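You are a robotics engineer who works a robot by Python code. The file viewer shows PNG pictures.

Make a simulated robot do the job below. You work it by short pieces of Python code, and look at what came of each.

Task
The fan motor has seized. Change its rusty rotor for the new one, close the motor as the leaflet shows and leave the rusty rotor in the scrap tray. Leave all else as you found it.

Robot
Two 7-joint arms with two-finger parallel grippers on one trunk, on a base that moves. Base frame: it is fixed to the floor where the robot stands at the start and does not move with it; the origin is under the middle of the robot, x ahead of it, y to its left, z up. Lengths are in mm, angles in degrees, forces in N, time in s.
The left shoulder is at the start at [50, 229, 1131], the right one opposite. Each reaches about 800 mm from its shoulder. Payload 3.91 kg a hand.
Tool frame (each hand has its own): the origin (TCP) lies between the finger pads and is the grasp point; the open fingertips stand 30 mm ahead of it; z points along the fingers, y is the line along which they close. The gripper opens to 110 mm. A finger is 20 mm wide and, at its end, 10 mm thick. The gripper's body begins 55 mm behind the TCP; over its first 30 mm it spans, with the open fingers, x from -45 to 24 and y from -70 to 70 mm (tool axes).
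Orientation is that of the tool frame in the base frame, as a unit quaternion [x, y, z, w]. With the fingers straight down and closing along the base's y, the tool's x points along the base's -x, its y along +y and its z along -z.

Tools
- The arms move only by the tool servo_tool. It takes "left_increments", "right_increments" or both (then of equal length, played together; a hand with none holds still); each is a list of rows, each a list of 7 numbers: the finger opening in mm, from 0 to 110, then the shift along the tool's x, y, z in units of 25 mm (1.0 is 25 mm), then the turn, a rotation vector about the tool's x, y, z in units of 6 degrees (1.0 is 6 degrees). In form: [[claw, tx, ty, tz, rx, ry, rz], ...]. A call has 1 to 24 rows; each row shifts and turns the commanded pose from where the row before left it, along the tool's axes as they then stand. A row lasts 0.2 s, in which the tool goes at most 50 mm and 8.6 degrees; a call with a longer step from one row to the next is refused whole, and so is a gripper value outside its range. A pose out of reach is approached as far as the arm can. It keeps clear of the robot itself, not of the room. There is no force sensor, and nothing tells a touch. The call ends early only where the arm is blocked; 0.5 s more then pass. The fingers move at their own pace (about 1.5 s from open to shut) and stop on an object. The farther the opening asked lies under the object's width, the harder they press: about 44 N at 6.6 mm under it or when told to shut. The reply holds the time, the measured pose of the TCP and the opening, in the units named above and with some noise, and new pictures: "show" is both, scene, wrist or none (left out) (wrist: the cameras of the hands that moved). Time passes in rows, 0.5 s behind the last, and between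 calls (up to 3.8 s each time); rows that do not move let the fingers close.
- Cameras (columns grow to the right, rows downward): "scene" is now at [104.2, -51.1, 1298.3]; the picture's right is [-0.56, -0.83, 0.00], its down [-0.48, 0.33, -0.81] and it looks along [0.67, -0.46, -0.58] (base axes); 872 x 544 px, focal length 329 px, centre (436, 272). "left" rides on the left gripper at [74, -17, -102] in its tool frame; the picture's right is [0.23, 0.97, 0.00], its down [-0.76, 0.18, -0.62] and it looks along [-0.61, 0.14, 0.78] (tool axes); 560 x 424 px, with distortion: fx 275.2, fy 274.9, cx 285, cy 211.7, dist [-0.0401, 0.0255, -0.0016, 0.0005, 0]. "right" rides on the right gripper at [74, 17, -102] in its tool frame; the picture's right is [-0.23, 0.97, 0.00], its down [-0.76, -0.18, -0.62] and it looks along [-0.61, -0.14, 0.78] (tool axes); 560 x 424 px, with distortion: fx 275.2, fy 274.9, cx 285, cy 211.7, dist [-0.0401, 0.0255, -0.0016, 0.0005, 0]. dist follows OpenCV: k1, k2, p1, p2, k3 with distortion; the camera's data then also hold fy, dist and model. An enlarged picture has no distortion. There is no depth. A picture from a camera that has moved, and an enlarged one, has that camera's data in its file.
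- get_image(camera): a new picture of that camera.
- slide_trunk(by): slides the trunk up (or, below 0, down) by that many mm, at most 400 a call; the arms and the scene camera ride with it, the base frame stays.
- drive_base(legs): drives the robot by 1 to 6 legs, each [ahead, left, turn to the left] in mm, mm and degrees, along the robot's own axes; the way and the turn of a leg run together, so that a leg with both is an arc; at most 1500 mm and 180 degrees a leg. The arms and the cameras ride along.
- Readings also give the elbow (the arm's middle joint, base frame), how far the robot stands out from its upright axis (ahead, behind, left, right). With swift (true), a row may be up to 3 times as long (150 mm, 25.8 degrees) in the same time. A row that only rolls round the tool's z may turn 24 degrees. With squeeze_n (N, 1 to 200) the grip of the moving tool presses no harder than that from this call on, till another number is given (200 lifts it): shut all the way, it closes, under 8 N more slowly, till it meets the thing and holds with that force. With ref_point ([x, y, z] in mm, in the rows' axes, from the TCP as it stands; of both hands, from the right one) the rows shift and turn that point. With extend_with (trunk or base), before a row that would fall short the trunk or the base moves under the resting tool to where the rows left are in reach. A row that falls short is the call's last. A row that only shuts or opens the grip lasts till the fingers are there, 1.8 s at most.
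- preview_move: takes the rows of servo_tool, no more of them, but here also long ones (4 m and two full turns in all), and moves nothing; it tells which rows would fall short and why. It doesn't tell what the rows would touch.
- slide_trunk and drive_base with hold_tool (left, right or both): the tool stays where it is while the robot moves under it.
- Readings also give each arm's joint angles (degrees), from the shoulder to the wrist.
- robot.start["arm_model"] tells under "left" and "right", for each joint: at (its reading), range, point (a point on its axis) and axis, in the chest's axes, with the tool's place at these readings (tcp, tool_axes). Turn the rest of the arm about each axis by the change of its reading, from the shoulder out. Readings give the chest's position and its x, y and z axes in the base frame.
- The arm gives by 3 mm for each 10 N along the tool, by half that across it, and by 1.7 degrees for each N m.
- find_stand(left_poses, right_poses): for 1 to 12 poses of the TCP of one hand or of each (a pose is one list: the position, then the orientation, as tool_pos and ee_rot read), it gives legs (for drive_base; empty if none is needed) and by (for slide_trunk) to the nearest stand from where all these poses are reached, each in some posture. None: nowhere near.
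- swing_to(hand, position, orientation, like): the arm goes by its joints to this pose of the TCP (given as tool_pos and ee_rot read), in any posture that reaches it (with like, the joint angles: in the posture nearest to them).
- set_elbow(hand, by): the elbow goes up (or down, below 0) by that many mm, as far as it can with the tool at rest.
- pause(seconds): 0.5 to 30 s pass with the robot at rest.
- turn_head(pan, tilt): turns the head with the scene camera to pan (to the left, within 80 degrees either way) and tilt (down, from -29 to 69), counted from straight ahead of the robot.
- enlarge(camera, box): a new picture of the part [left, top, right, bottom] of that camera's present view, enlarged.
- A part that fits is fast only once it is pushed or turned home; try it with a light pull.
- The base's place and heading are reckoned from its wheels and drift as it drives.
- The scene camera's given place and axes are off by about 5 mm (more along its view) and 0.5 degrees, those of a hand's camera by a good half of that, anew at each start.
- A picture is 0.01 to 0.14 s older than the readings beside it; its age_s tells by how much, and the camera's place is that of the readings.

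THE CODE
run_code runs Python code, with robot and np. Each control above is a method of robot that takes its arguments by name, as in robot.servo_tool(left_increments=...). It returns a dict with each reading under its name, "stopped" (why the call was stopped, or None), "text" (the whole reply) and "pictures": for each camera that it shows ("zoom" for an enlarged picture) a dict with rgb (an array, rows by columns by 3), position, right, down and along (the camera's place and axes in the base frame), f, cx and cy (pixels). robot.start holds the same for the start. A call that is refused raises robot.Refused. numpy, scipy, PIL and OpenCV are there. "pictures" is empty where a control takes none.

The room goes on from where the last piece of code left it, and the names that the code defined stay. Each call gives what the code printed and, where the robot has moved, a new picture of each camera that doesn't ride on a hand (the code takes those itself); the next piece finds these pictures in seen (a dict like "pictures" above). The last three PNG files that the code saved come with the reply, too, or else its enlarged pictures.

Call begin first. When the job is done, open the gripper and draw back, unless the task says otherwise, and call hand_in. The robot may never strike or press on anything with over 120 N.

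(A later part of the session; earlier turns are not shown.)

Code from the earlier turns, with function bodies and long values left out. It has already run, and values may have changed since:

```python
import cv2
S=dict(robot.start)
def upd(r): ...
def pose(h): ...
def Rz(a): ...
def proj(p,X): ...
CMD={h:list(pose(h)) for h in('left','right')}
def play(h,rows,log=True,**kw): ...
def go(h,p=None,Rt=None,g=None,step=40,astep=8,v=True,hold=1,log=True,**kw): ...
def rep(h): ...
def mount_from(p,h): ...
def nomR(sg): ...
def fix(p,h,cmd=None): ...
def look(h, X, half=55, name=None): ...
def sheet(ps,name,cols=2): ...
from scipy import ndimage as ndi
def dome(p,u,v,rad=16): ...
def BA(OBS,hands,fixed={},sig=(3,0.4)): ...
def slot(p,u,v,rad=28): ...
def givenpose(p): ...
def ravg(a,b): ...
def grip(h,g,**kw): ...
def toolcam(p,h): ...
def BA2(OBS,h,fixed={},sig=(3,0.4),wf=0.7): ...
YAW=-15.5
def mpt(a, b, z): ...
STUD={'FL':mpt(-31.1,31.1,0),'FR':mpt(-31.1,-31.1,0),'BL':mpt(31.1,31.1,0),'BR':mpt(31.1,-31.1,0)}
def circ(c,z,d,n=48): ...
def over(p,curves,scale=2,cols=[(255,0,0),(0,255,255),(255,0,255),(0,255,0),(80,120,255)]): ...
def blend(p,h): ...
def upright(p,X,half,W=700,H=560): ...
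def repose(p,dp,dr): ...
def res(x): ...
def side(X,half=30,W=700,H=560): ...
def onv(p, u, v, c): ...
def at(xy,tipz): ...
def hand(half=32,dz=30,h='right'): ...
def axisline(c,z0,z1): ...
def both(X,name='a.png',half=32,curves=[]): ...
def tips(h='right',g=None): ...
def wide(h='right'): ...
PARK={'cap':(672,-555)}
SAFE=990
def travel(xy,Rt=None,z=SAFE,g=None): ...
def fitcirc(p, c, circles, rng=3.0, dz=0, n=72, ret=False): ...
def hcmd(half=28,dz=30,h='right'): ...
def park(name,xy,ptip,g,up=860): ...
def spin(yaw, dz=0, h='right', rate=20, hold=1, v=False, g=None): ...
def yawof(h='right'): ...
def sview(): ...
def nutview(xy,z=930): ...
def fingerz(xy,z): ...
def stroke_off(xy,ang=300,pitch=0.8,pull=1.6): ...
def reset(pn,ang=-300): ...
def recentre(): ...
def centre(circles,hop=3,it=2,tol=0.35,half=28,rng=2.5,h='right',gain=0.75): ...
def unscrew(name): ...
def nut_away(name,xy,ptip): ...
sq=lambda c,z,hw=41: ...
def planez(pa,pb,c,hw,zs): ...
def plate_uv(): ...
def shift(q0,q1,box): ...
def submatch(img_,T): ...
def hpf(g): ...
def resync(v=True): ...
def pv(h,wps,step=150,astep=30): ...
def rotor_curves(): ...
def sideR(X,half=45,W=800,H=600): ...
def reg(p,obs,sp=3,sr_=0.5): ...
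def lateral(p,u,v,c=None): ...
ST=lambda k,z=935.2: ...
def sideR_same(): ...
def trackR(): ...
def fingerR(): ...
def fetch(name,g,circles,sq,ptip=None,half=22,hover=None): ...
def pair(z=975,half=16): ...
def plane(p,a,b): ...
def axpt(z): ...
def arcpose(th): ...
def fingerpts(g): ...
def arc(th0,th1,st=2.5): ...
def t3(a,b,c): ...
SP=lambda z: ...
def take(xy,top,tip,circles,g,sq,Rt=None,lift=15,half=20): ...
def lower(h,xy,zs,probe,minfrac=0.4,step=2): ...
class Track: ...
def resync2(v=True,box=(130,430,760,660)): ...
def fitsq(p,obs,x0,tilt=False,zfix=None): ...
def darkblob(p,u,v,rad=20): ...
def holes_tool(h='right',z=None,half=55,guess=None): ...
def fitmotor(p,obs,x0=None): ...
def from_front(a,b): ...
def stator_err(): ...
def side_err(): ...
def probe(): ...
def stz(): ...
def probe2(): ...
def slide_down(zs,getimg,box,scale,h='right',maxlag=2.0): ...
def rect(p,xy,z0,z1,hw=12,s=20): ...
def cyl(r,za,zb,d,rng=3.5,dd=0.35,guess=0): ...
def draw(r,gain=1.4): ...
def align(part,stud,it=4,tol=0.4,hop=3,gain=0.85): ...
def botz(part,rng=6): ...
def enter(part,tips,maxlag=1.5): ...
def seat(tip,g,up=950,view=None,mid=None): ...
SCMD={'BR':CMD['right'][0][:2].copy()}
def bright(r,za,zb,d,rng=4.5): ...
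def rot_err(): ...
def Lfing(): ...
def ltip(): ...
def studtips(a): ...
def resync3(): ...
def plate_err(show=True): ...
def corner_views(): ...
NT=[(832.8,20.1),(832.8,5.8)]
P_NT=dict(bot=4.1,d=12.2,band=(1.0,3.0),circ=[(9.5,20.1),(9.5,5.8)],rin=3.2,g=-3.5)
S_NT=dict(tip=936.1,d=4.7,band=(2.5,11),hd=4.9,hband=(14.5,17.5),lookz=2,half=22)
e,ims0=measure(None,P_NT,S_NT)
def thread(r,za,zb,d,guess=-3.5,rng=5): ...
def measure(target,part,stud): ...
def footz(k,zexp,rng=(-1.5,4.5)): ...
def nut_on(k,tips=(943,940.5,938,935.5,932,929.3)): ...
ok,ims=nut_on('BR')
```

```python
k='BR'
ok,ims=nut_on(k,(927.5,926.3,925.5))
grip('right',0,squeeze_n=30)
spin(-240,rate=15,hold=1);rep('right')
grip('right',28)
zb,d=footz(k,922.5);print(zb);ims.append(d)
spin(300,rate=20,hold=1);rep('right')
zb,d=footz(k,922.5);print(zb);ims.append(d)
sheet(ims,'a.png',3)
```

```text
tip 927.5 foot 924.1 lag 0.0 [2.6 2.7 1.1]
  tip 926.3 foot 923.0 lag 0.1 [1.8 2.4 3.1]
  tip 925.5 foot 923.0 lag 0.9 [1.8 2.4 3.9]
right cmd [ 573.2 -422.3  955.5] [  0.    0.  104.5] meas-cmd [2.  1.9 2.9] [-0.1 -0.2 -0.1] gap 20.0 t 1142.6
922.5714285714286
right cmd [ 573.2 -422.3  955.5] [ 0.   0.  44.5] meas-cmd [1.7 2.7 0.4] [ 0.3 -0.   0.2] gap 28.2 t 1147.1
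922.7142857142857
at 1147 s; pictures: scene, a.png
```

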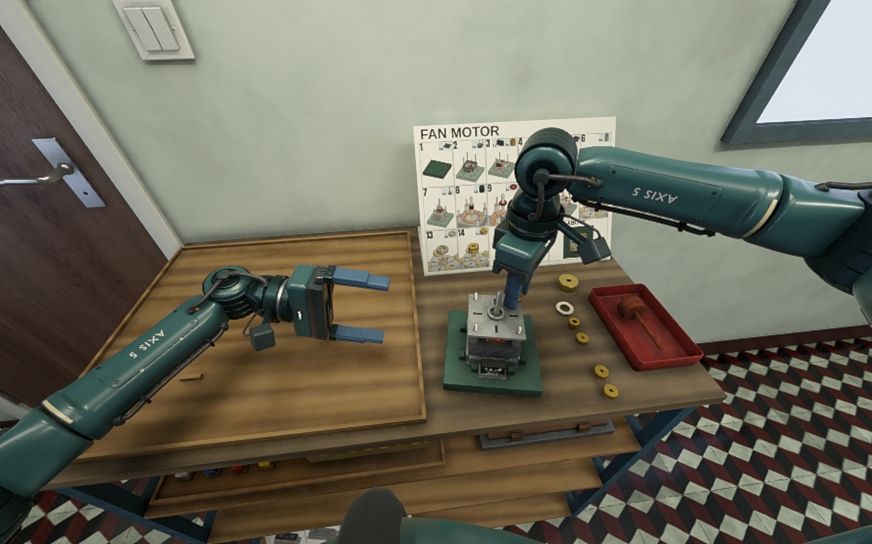

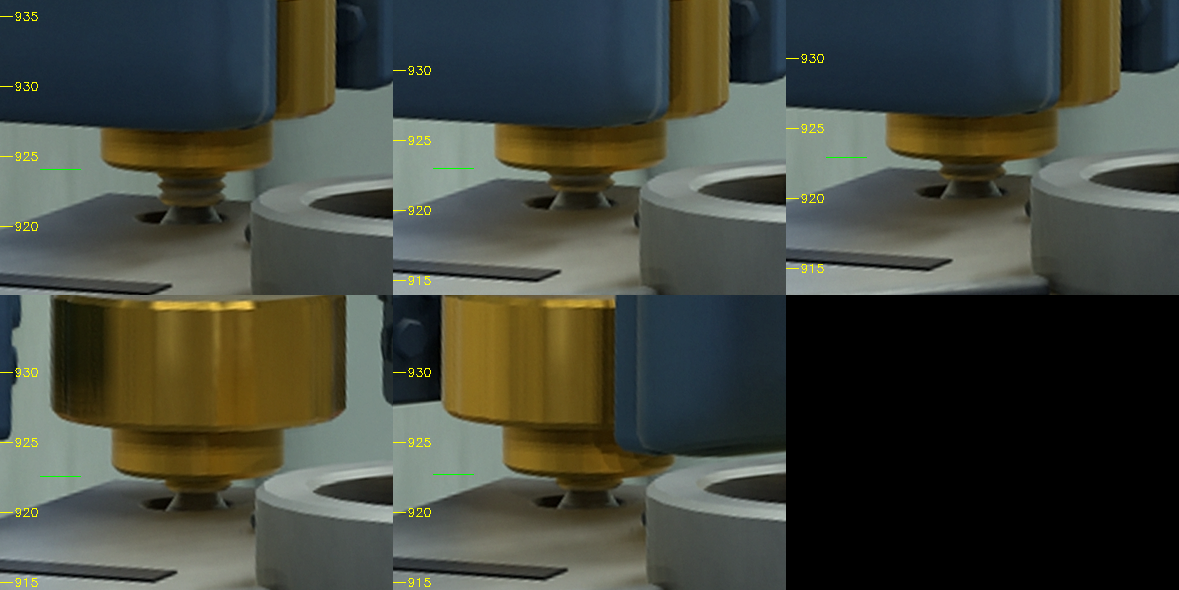

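```python
def twist():
    p,Rr=pose('right');return float(np.degrees((Rr*CMD['right'][1].inv()).as_rotvec())[2])
def stroke_on(k,tip,pieces=(300,),sq=30,stop=0.45,back=True):
    go('right',at(CMD['right'][0],tip),step=2,hold=0,v=False,log=False)
    grip('right',0,squeeze_n=sq);gap=S['right_finger_gap'];h0=hcmd(14,22);t0=twist();done=0;tw=[]
    for a in pieces:
        spin(-a,rate=15,hold=1);done+=a;tw.append(round(twist(),2))
        if tw[-1]>stop: break
    h1=hcmd(14,22);e=pose('right')[0]-CMD['right'][0]
    grip('right',28);t2=twist()
    zb,d=footz(k,921.5)
    print('gap',gap,'turned',done,'twist',round(t0,2),tw,'after',round(t2,2),'foot',round(zb,2),np.round(e,1),'t',S['t'])
    if back: spin(done,rate=22,hold=0)
    return zb,tw,[h0,h1,d]
ims=[]
for tip in (925.3,924.7,924.1):
    zb,tw,im=stroke_on(k,tip,(150,150));ims+=im
    if max(tw)>0.45: break
sheet(ims,'a.png',3)
```

```text
gap 19.9 turned 300 twist -0.19 [-0.35, -0.12] after -0.12 foot 922.07 [2.4 1.3 1. ] t 1154.2
gap 20.0 turned 300 twist -0.19 [-0.03, -0.12] after -0.12 foot 921.5 [1.8 2.4 0.2] t 1165.3
gap 19.9 turned 300 twist -0.09 [-0.19, 0.13] after 0.04 foot 919.86 [1.  2.9 0.6] t 1175.1
at 1178 s; pictures: scene, a.png
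```

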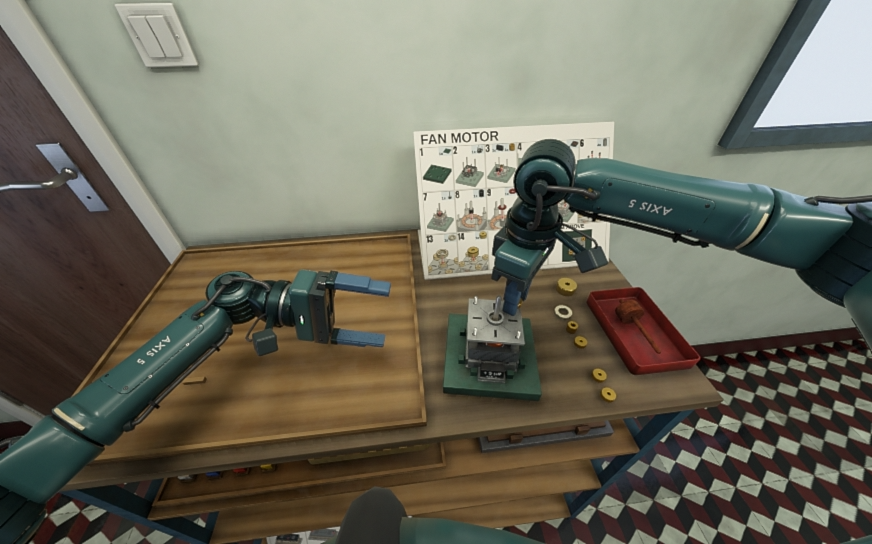

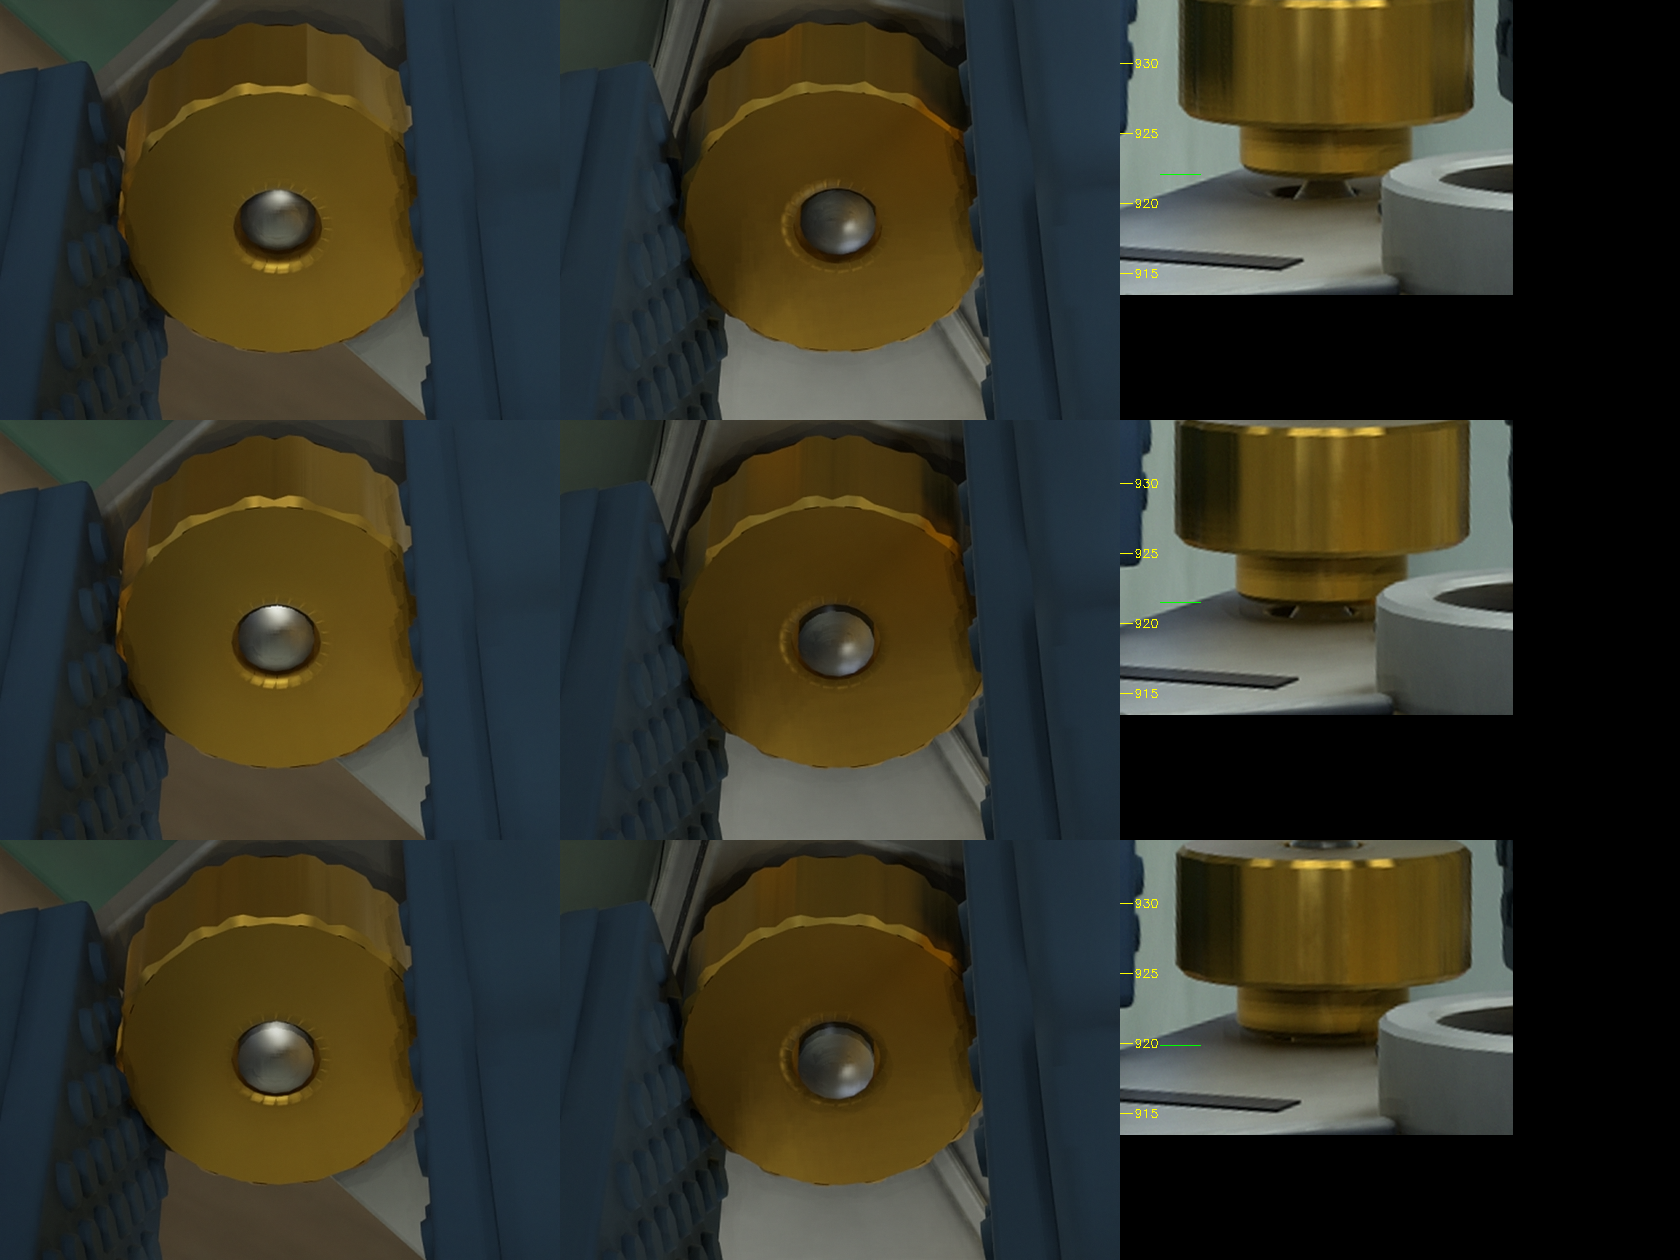

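```python
ims=[]
for tip in (923.6,923.4):
    zb,tw,im=stroke_on(k,tip,(60,)*5);ims+=im
    if max(tw)>0.45: break
sheet(ims,'a.png',3)
```

```text
gap 20.2 turned 300 twist -0.19 [0.1, 0.04, -0.09, 0.21, 0.2] after 0.2 foot 919.79 [2.4 2.2 0.6] t 1187.4
gap 20.0 turned 300 twist -0.09 [0.21, 0.45, 0.17, 0.33, 0.36] after 0.29 foot 919.71 [1.9 2.5 0.1] t 1198.7
at 1202 s; pictures: scene, a.png
```

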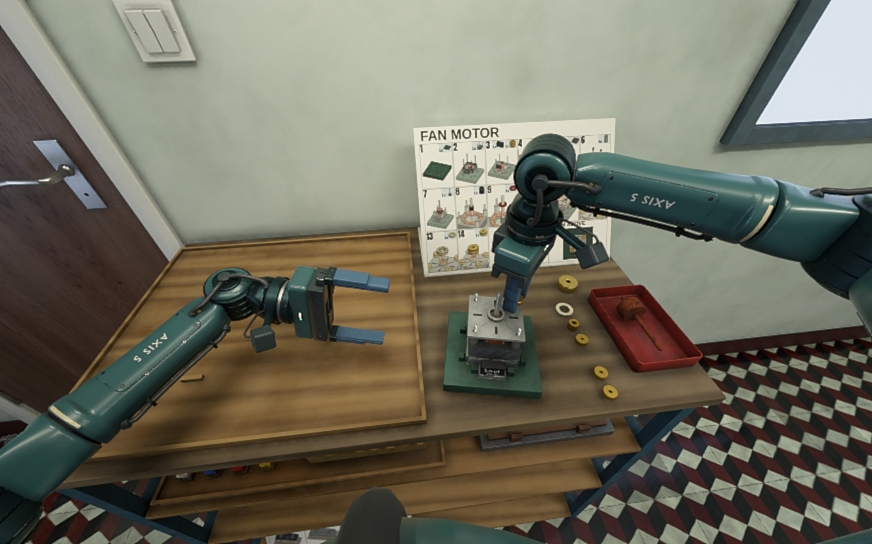

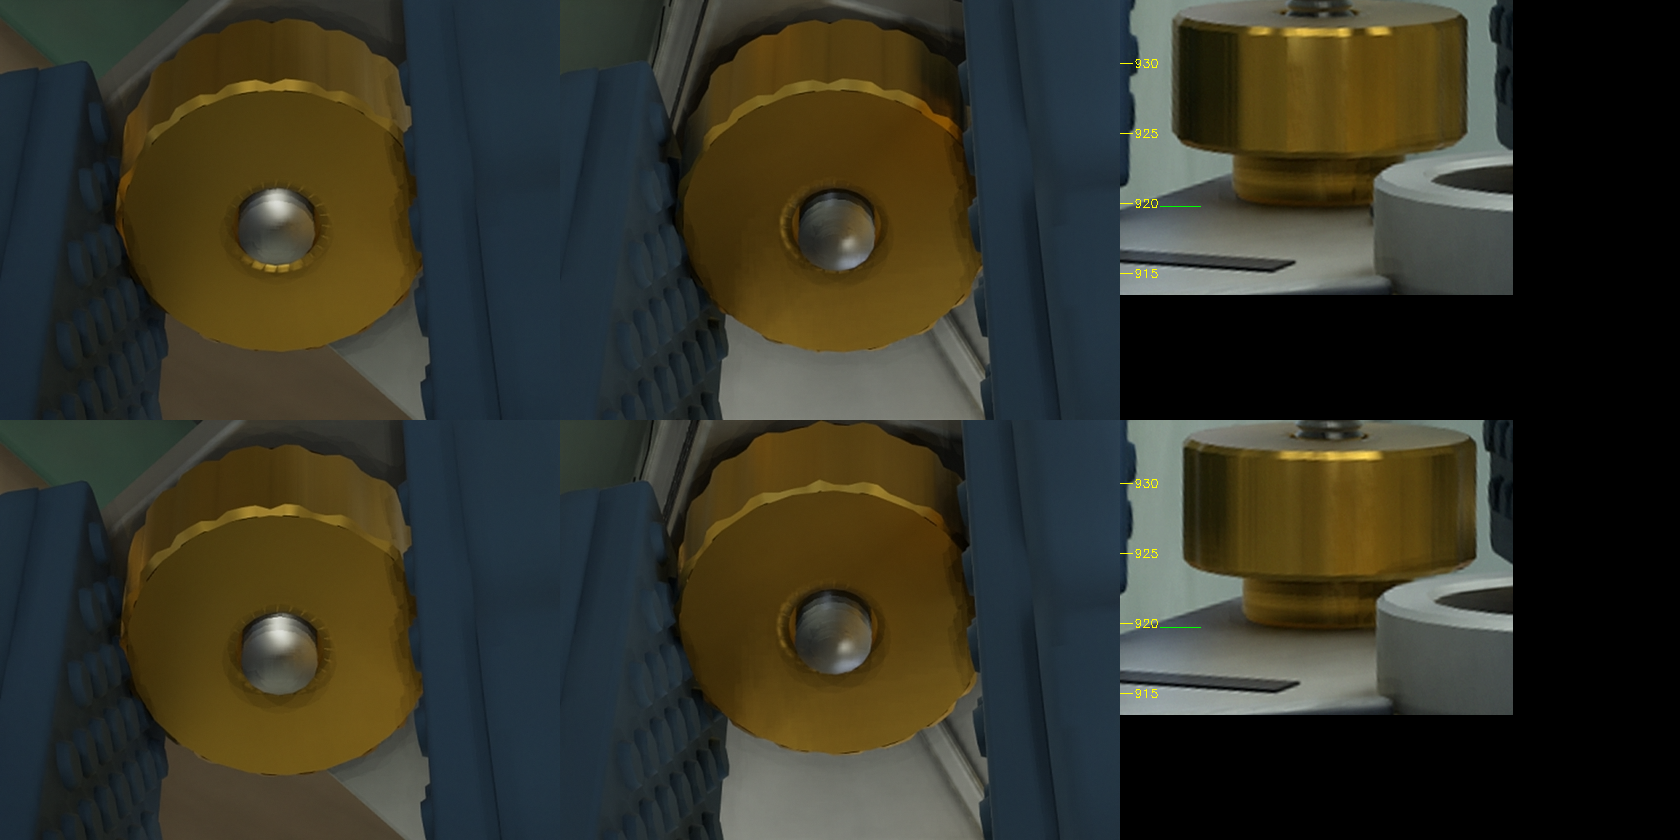

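```python
NCMD={'BR':CMD['right'][0][:2].copy()}
def leave_nut():
    go('right',at(CMD['right'][0],945),step=6,hold=0,v=False)
    go('right',at(CMD['right'][0],SAFE),step=25,hold=0,v=False)
    y=yawof();y=y-360 if y>60 else y
    spin(YAW-y,rate=20,hold=0)
def nut_fetch(name,k):
    xy=np.array(PARK[name],float)+[-2.3,-3.8]
    travel(xy,g=30)
    go('right',at(xy,860),step=30,hold=0,v=False);go('right',at(xy,838),step=8,hold=2,v=False)
    centre(NT,half=24,it=1,tol=0.6,rng=4.5)
    go('right',at(CMD['right'][0],823.3),step=4,hold=2,v=False)
    c,hp=centre(NT,half=18,it=2,tol=0.5)
    grip('right',0,squeeze_n=20);rep('right')
    go('right',at(CMD['right'][0],840),step=4,hold=1,v=False);h1=hcmd(20)
    assert 18<S['right_finger_gap']<22
    xy=SCMD[k]+[0.7,-1.2]
    travel(xy);go('right',at(xy,957),step=12,hold=0,v=False);go('right',at(xy,949),step=4,hold=2,v=False)
    e,ims=align(P_NT,S_NT,it=2,tol=0.6,gain=0.7)
    return e,[h1]+ims
leave_nut();rep('right')
e,ims=nut_fetch('FL','FL')
sheet(ims,'a.png',3)
```

```text
right cmd [ 573.2 -422.3 1020. ] [  0.    0.  -15.5] meas-cmd [ 0.4  0.7 -1.4] [ 0.2 -0.3  0.1] gap 27.6 t 1205.5
  off [ 0.6  -0.78] sc 13.0;  off [-0.24 -0.24] sc 12.9;
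  off [-0.22 -0.1 ] sc 12.1;
right cmd [ 546.2 -550.4  853.3] [  0.    0.  -15.5] meas-cmd [2.1 3.  0.8] [ 0.4 -0.2  0.1] gap 20.2 t 1213.3
  side -1.05 -3.5 hand 0.11 -0.55 -> move [ 2.43 -0.62]
  side -1.05 -1.85 hand 0.11 -0.1 -> move [ 0.79 -0.21]
  side -4.15 -1.25 hand 0.11 -0.1 -> move [-2.84  1.86]
at 1222 s; pictures: scene, a.png
```

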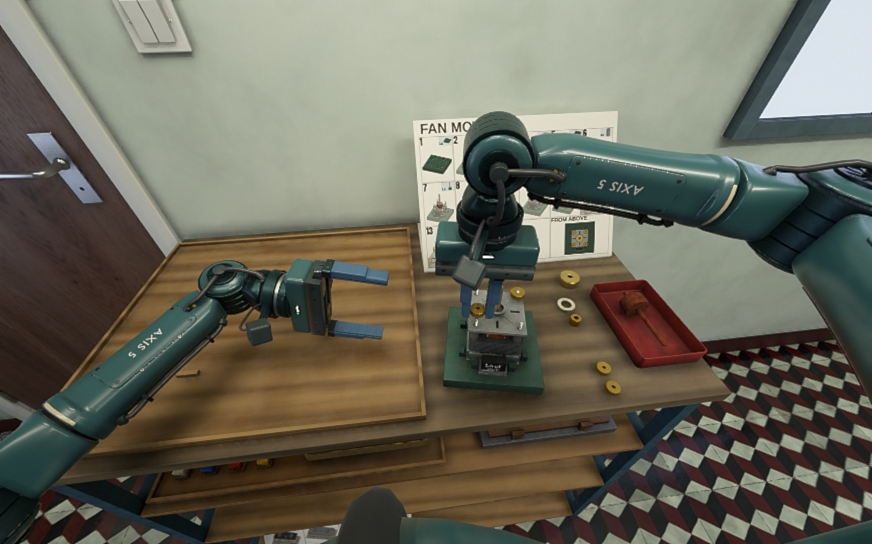

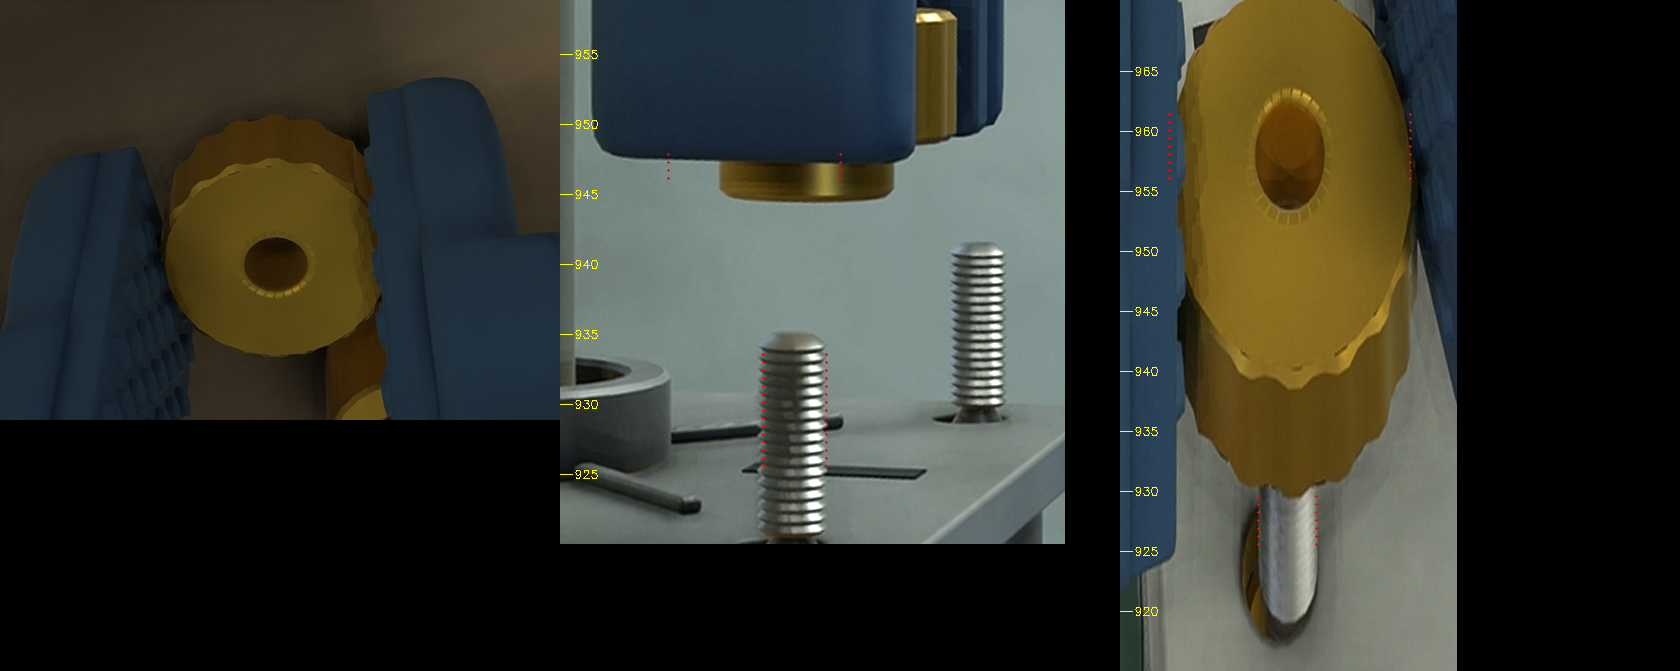

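```python
def goldc(r,za,zb,d):
    s=r['s'];im=r['rgb'].astype(np.float32)[int((r['z1']-zb)*s):int((r['z1']-za)*s)];x=np.arange(im.shape[1])/s-r['hw']
    gold=((im[...,0]>im[...,2]*1.5+4)&(im[...,1]>im[...,2]*1.2+2)).mean(0)
    cs=np.arange(-7,5,.05);sc=np.array([gold[np.abs(x-c)<d/2+0.3].sum() for c in cs]);c=cs[sc>sc.max()-0.3].mean()
    return cyl(r,za,zb,d,rng=0.7,dd=0.3,guess=c)
def measure(target,part,stud):
    p=CMD['right'][0];tip=p[2]-30;xy=p[:2].copy();zb=tip-part['bot'];zt=stud['tip']
    sv=side([*xy,(zb+zt)/2+1],22,700,700);r1=rect(sv,xy,zt-16,zb+14,part.get('hw',18),14)
    a1=goldc(r1,zb+part['band'][0],zb+part['band'][1],part['d']) if part.get('gold') else cyl(r1,zb+part['band'][0],zb+part['band'][1],part['d'],rng=4,guess=part.get('g',-2))
    b1=thread(r1,zt-stud['band'][1],zt-stud['band'][0],stud['d'],guess=a1) if stud['d']<6 else cyl(r1,zt-stud['band'][1],zt-stud['band'][0],stud['d'],rng=3.5,guess=a1)
    hp=look('right',[*xy,zt+stud.get('lookz',6)],stud.get('half',24));r2=rect(hp,xy,zt-stud['hband'][1]-10,tip+22,part.get('hw2',14),12)
    c=fitcirc(hp,xy,[(tip+z,d) for z,d in part['circ']],rng=2.5);a2=(c-xy)@r2['n']
    b2=(bright(r2,zt-stud['hband'][1],zt-stud['hband'][0],stud['hd'],rng=4.5) if stud.get('bright',True) else cyl(r2,zt-stud['hband'][1],zt-stud['hband'][0],stud['hd'],rng=stud.get('rng',4.5),dd=0.2))
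    r2['marks'].append((a2,part['circ'][0][1],tip+part['circ'][0][0]-3,tip+part['circ'][0][0]+3))
    e=np.linalg.solve(np.stack([r1['n'],r2['n']]),[b1-a1,b2-a2])
    print('  side',round(a1,2),round(b1,2),'hand',round(a2,2),round(b2,2),'-> move',np.round(e,2))
    return e,[draw(r1),draw(r2)]
P_NT.update(gold=True,band=(0.5,2.0))
e,ims=align(P_NT,S_NT,it=2,tol=0.6,gain=0.7);rep('right')
sheet(ims,'a.png',3)
```

```text
side -0.38 -1.33 hand 0.11 -0.1 -> move [ 0.94 -0.29]
  side -0.88 -0.73 hand 0.11 0.2 -> move [-0.15 -0.01]
right cmd [ 532.7 -346.2  979. ] [  0.    0.  -15.5] meas-cmd [ 0.7  1.9 -0.1] [ 0.3 -0.  -0. ] gap 20.2 t 1223.4
at 1223 s; pictures: scene, a.png
```

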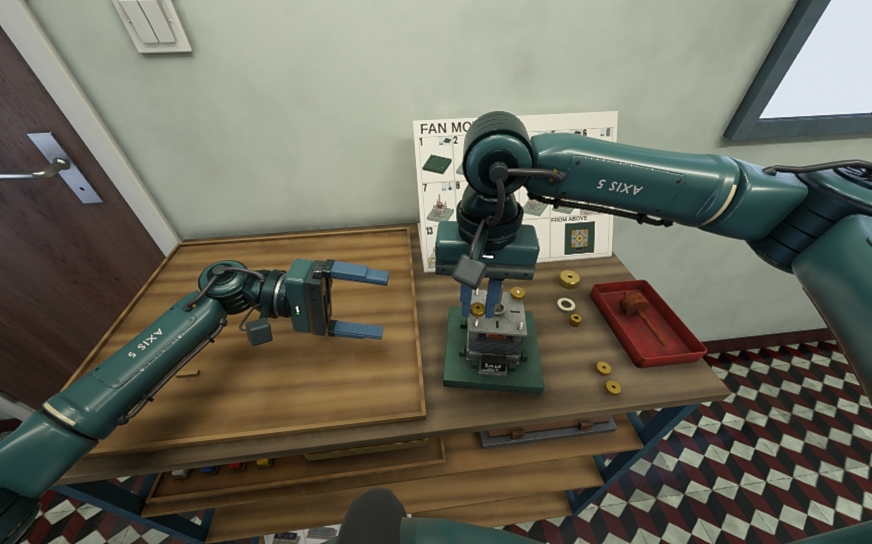

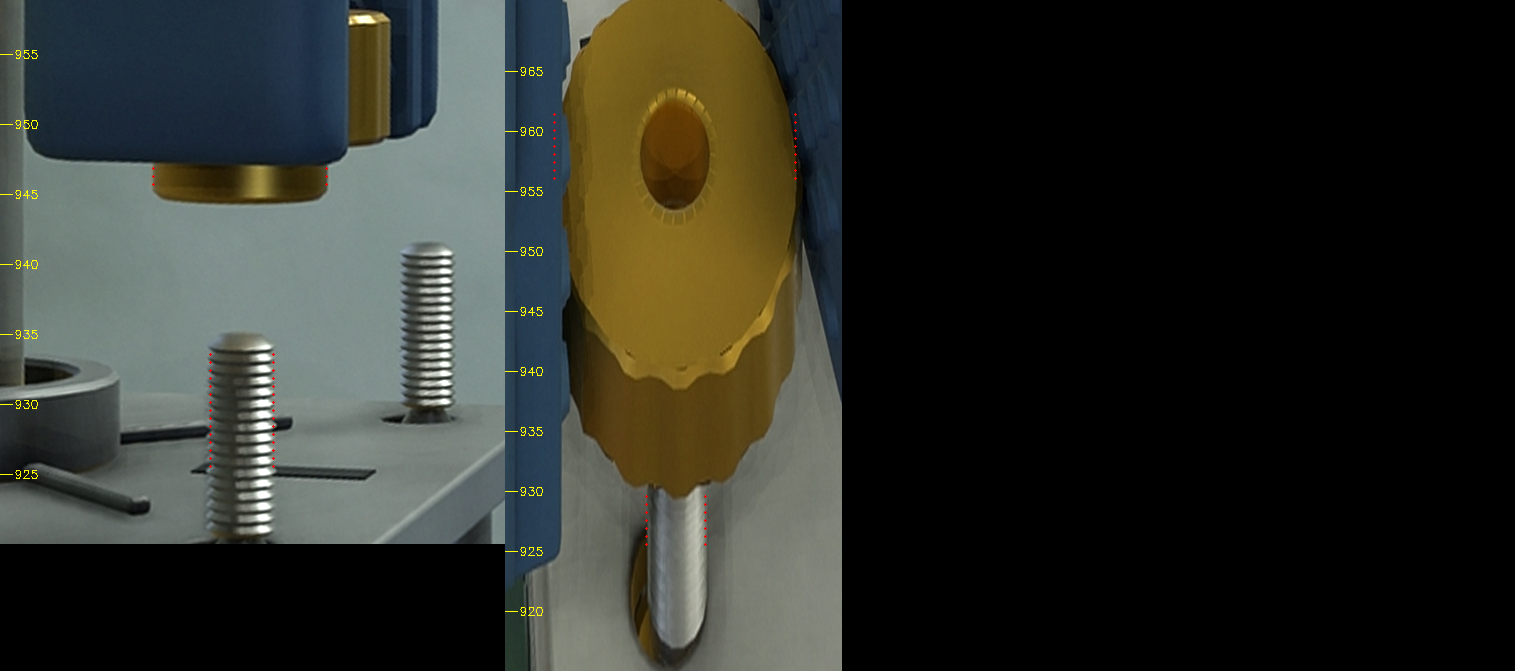

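```python
k='FL'
ok,ims=nut_on(k,(943,940.5,938,935.5,932,929.3,927.5));print(ok)
if ok:
    ok2,im2=nut_on(k,(926.5,925.7));ims+=im2
sheet(ims,'a.png',5)
```

```text
tip 943 foot 939.2 lag 0.0 [0.5 2.6 0.4]
  tip 940.5 foot 937.0 lag 0.3 [1.3 1.9 0.5]
  tip 938 foot 934.7 lag 0.5 [1.3 1.6 0.7]
  tip 935.5 foot 931.1 lag -0.6 [ 1.3  1.6 -1.1]
  tip 932 foot 928.7 lag 0.5 [1.9 2.9 1.9]
  tip 929.3 foot 925.6 lag 0.1 [1.5 1.8 1.1]
  tip 927.5 foot 924.1 lag 0.4 [1.4 2.2 1.1]
True
  tip 926.5 foot 922.4 lag 0.0 [ 0.1  2.8 -0.2]
  tip 925.7 foot 922.1 lag 0.5 [0.1 2.8 0.6]
at 1229 s; pictures: scene, a.png
```

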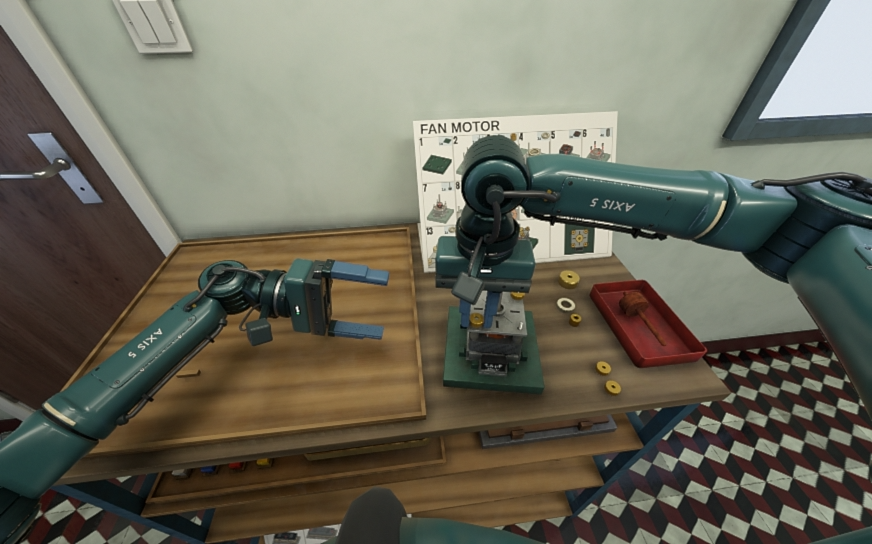

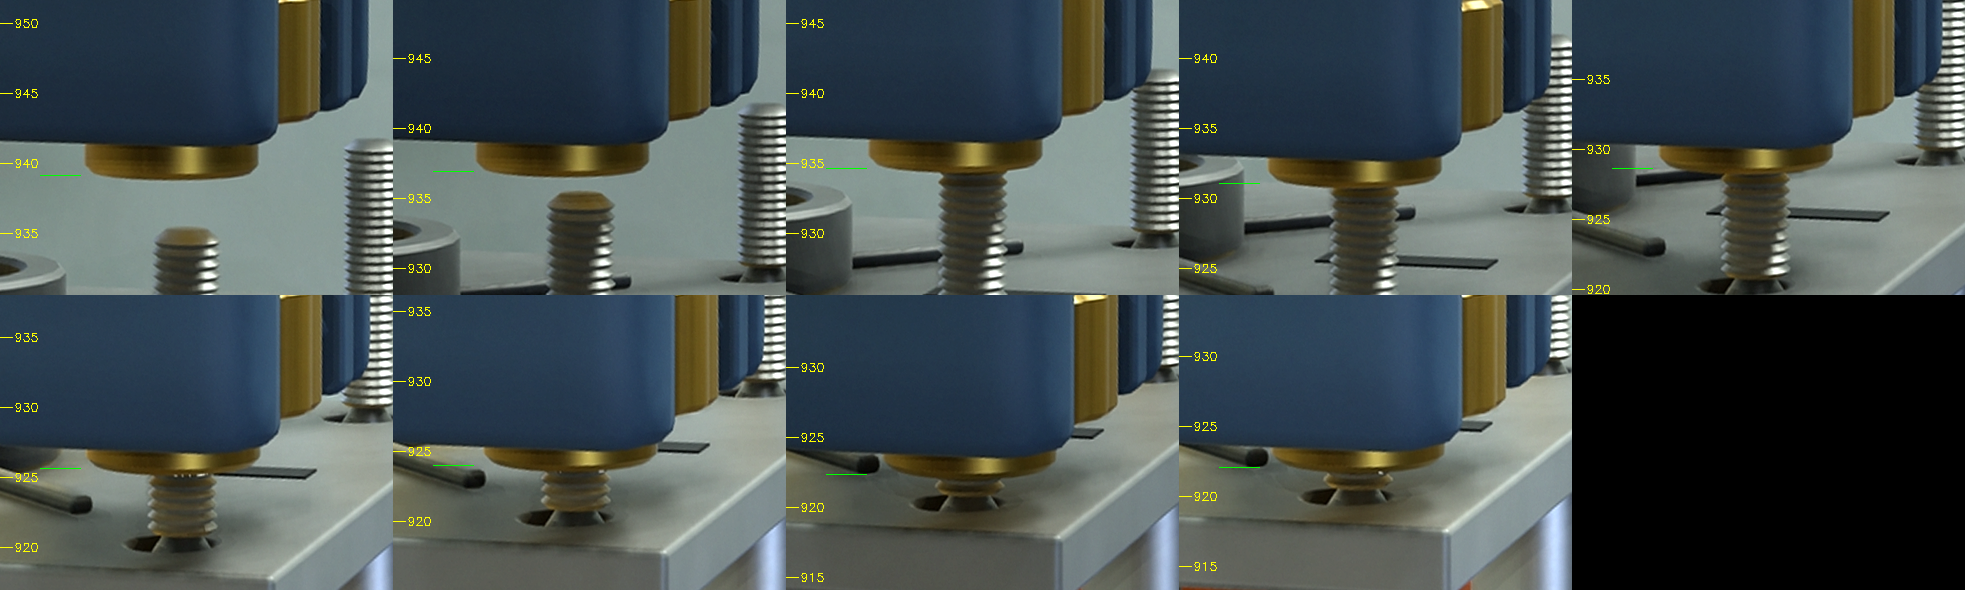

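```python
def knurl(hp=None,ztop=None):
    p,Rt=CMD['right'];tip=p[2]-30;zt=tip+9.5 if ztop is None else ztop
    hp=hcmd(14,22) if hp is None else hp
    c=fitcirc(hp,p[:2],[(zt,20.1)],rng=2.5)
    a0=np.arctan2(hp['position'][1]-c[1],hp['position'][0]-c[0]);th=np.radians(np.arange(-50,50,1.0));rr=np.arange(9.6,11.8,0.04)
    T,Rr=np.meshgrid(th,rr);P=np.stack([c[0]+Rr*np.cos(T+a0),c[1]+Rr*np.sin(T+a0),np.full(T.shape,zt)],-1).reshape(-1,3)
    uv=proj(hp,P).reshape(*T.shape,2).astype(np.float32);im=cv2.remap(hp['rgb'],uv[...,0],uv[...,1],cv2.INTER_CUBIC).astype(np.float32)
    g=cv2.GaussianBlur(np.log(im[...,1]+5),(0,0),1.2);d=np.clip(-np.gradient(g,axis=0),0,None)**2
    edge=(d*rr[:,None]).sum(0)/(d.sum(0)+1e-9);edge=edge-np.polyval(np.polyfit(th,edge,3),th)
    f=(edge*np.exp(1j*18*th)).mean()
    return np.degrees(np.angle(f))/18,abs(f)*2,np.degrees(a0),c-p[:2],hp   # lobe phase relative to the camera's direction
def wrap20(x): return (x+10)%20-10
def stroke_on(k,tip,pieces=(300,),sq=30,back=True,grab=True,stopslip=2.5):
    if grab: go('right',at(CMD['right'][0],tip),step=2,hold=0,v=False,log=False)
    grip('right',0,squeeze_n=sq);gap=S['right_finger_gap'];k0=knurl();done=0;sl=[];slipped=False
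    for a in pieces:
        spin(-a,rate=15,hold=1);done+=a;k1=knurl();sl.append((round(wrap20(k1[0]-k0[0]),1),round(k1[1],2),round(twist(),2)))
        if abs(sl[-1][0])>stopslip or np.linalg.norm(Rz(done).apply([*k1[3],0])[:2]-k0[3])>0.9: slipped=True;break
    e=pose('right')[0]-CMD['right'][0]
    grip('right',28)
    zb,d=footz(k,921.5)
    print('gap',gap,'turned',done,'slip',[tuple(float(v) for v in s) for s in sl],'foot',round(zb,2),np.round(e,1),'t',S['t'])
    if back:
        y=yawof();y=y-360 if y>60 else y
        spin(44.5-y,rate=22,hold=0)
    return slipped,[k0[4],k1[4],d]
def run_down(k,tips,first=True):
    ims=[]
    if first:
        sl,im=stroke_on(k,None,(240,),grab=False);ims+=im
    for tip in tips:
        sl,im=stroke_on(k,tip,(150,150));ims+=im
        if sl: break
    return ims
ims=run_down(k,(925.5,924.9,924.3))
sheet([cv2.resize(i['rgb'],None,fx=.7,fy=.7) if isinstance(i,dict) else i for i in ims],'a.png',3)
```

```text
gap 19.8 turned 240 slip [(-0.2, 0.13, 0.45)] foot 922.0 [0.  3.  0.1] t 1234.1
gap 20.2 turned 300 slip [(-0.8, 0.01, 0.13), (-2.0, 0.08, -0.12)] foot 921.29 [-0.1  4.1 -0.4] t 1244.3
gap 20.0 turned 150 slip [(-9.8, 0.05, 0.13)] foot 919.57 [ 0.7  1.2 -0.2] t 1252.7
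at 1255 s; pictures: scene, a.png
```

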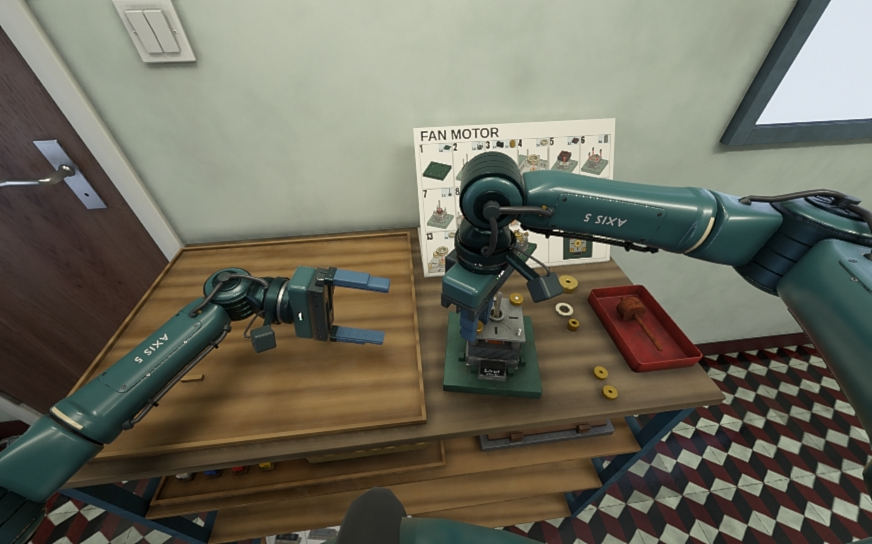

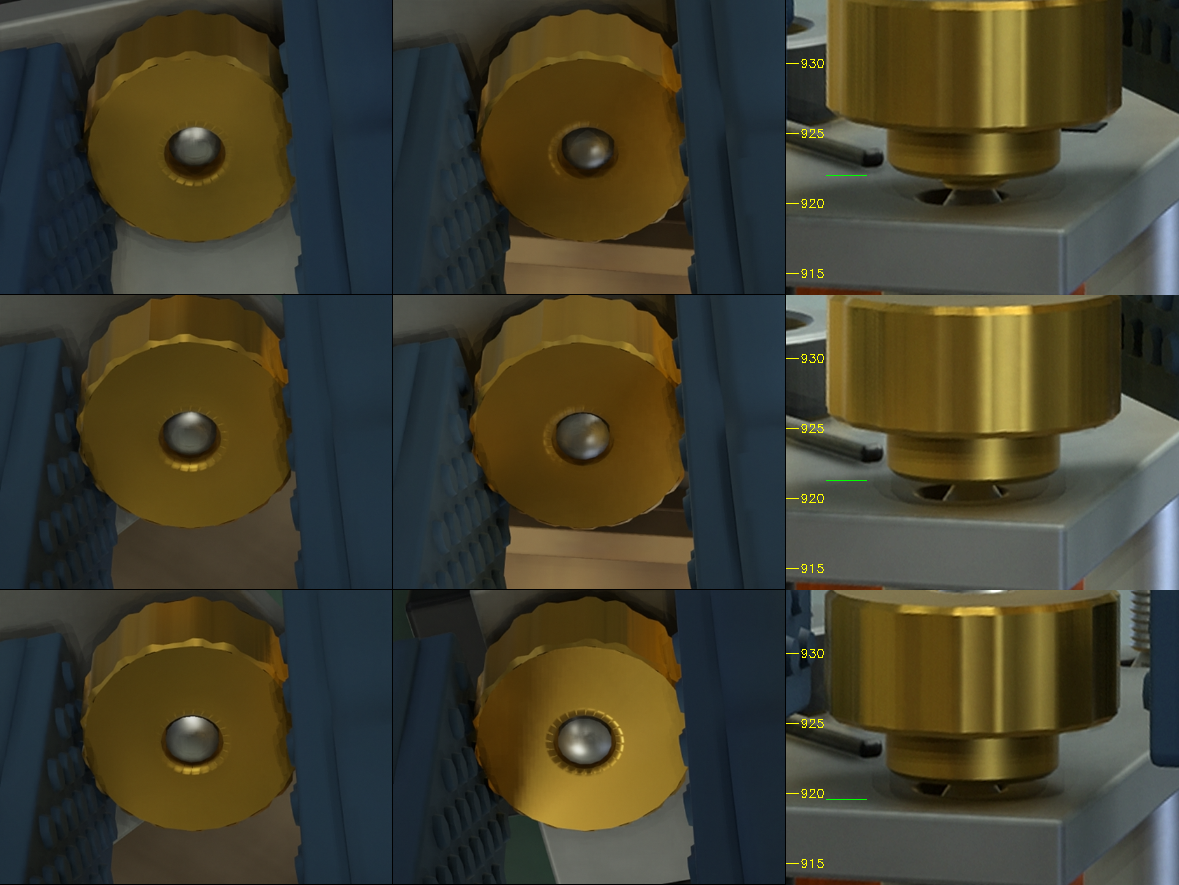

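```python
def knurl(hp=None,ztop=None):
    p,Rt=CMD['right'];tip=p[2]-30;zt=tip+9.5 if ztop is None else ztop
    hp=hcmd(15,24) if hp is None else hp
    c=fitcirc(hp,p[:2],[(zt,20.1)],rng=2.5)
    a0=np.arctan2(hp['position'][1]-c[1],hp['position'][0]-c[0]);th=np.radians(np.arange(-40,40,1.0));rr=np.arange(9.0,12.0,0.04)
    T,Rr=np.meshgrid(th,rr);P=np.stack([c[0]+Rr*np.cos(T+a0),c[1]+Rr*np.sin(T+a0),np.full(T.shape,zt-8.3)],-1).reshape(-1,3)
    uv=proj(hp,P).reshape(*T.shape,2).astype(np.float32);im=cv2.remap(hp['rgb'],uv[...,0],uv[...,1],cv2.INTER_CUBIC).astype(np.float32)
    g=cv2.GaussianBlur((im[...,0]-im[...,2])/(im[...,0]+im[...,2]+6),(0,0),1.5);d=np.clip(-np.gradient(g,axis=0),0,None)**3
    edge=(d*rr[:,None]).sum(0)/(d.sum(0)+1e-12);edge=edge-np.polyval(np.polyfit(th,edge,2),th)
    f=(edge*np.exp(1j*18*th)).mean()
    return np.degrees(np.angle(f))/18,abs(f)*2,np.degrees(a0),c-p[:2],hp
ims=run_down(k,(924.6,924.0,923.7,923.6),first=False)
sheet([cv2.resize(i['rgb'],None,fx=.7,fy=.7) if isinstance(i,dict) else i for i in ims],'a.png',3)
```

```text
gap 19.9 turned 300 slip [(0.0, 0.18, 0.06), (-0.1, 0.18, 0.13)] foot 919.36 [ 0.   3.1 -1.2] t 1261.6
gap 20.0 turned 300 slip [(0.1, 0.16, -0.03), (0.4, 0.16, 0.2)] foot 919.07 [ 1.   2.5 -0.1] t 1272.0
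gap 19.9 turned 150 slip [(-6.8, 0.11, 0.23)] foot 919.0 [ 0.9  3.1 -0.5] t 1279.6
at 1281 s; pictures: scene, a.png
```

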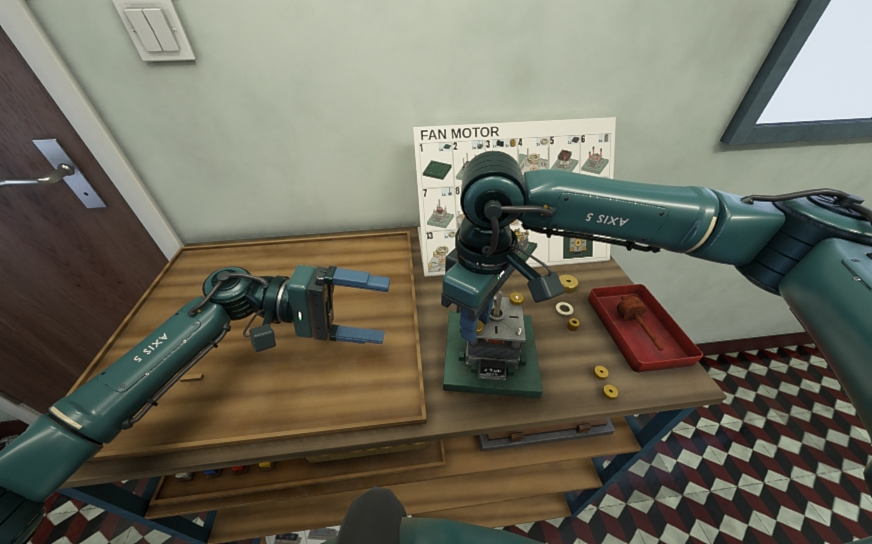

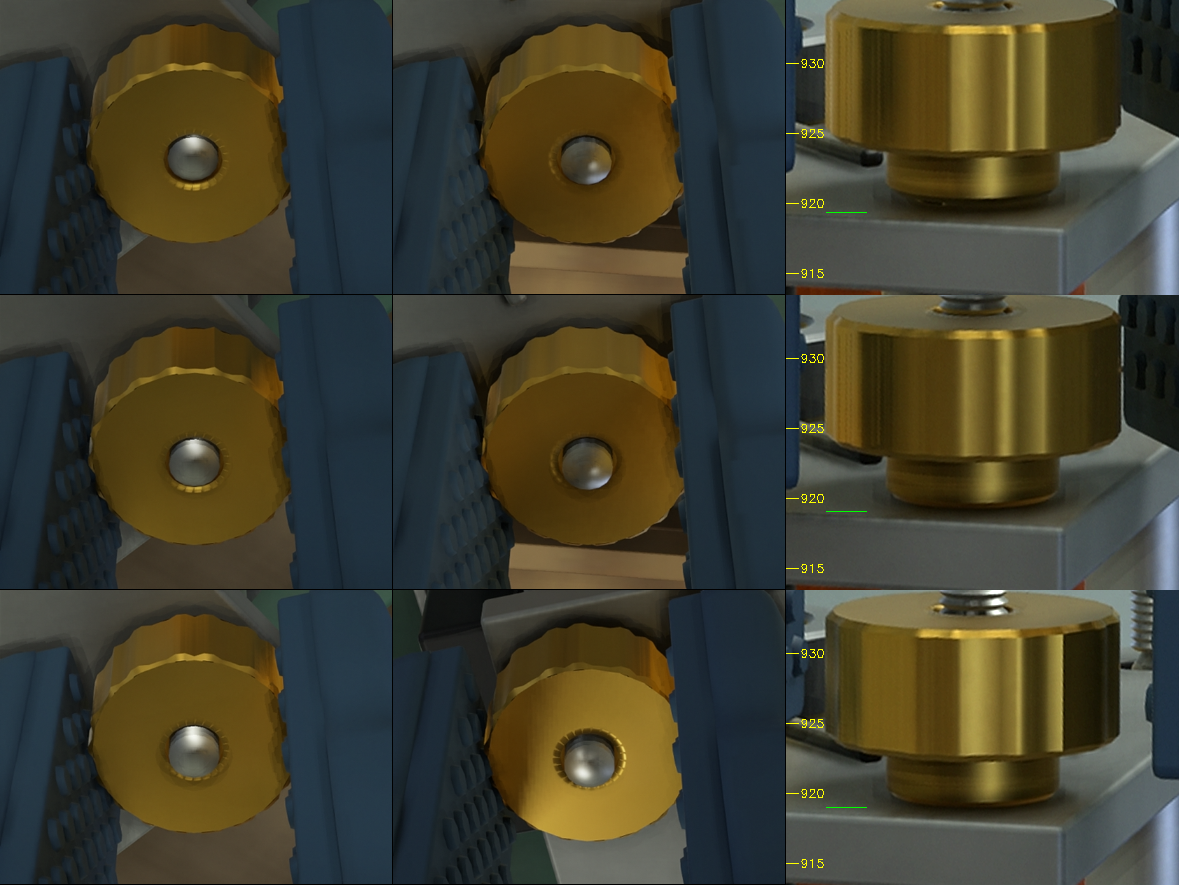

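```python
NCMD['FL']=CMD['right'][0][:2].copy()
leave_nut()
e,ims=nut_fetch('FR','FR');rep('right')
sheet(ims,'a.png',3)
```

```text
off [ 0.18 -1.86] sc 13.1;  off [ 0.84 -0.36] sc 12.8;
  off [ 0.38 -0.22] sc 13.0;
right cmd [ 479.8 -547.2  853.3] [  0.    0.  -15.5] meas-cmd [2.1 2.8 0.7] [-0.1 -0.1  0.1] gap 19.8 t 1292.6
  side -1.7 -2.2 hand -0.02 0.7 -> move [ 0.41 -1.06]
  side -1.93 -1.83 hand -0.02 -0.1 -> move [-0.09  0.14]
right cmd [ 513.3 -405.9  979. ] [  0.    0.  -15.5] meas-cmd [ 1.1  3.1 -0.7] [ 0.3 -0.2  0.2] gap 19.8 t 1300.1
at 1300 s; pictures: scene, a.png
```

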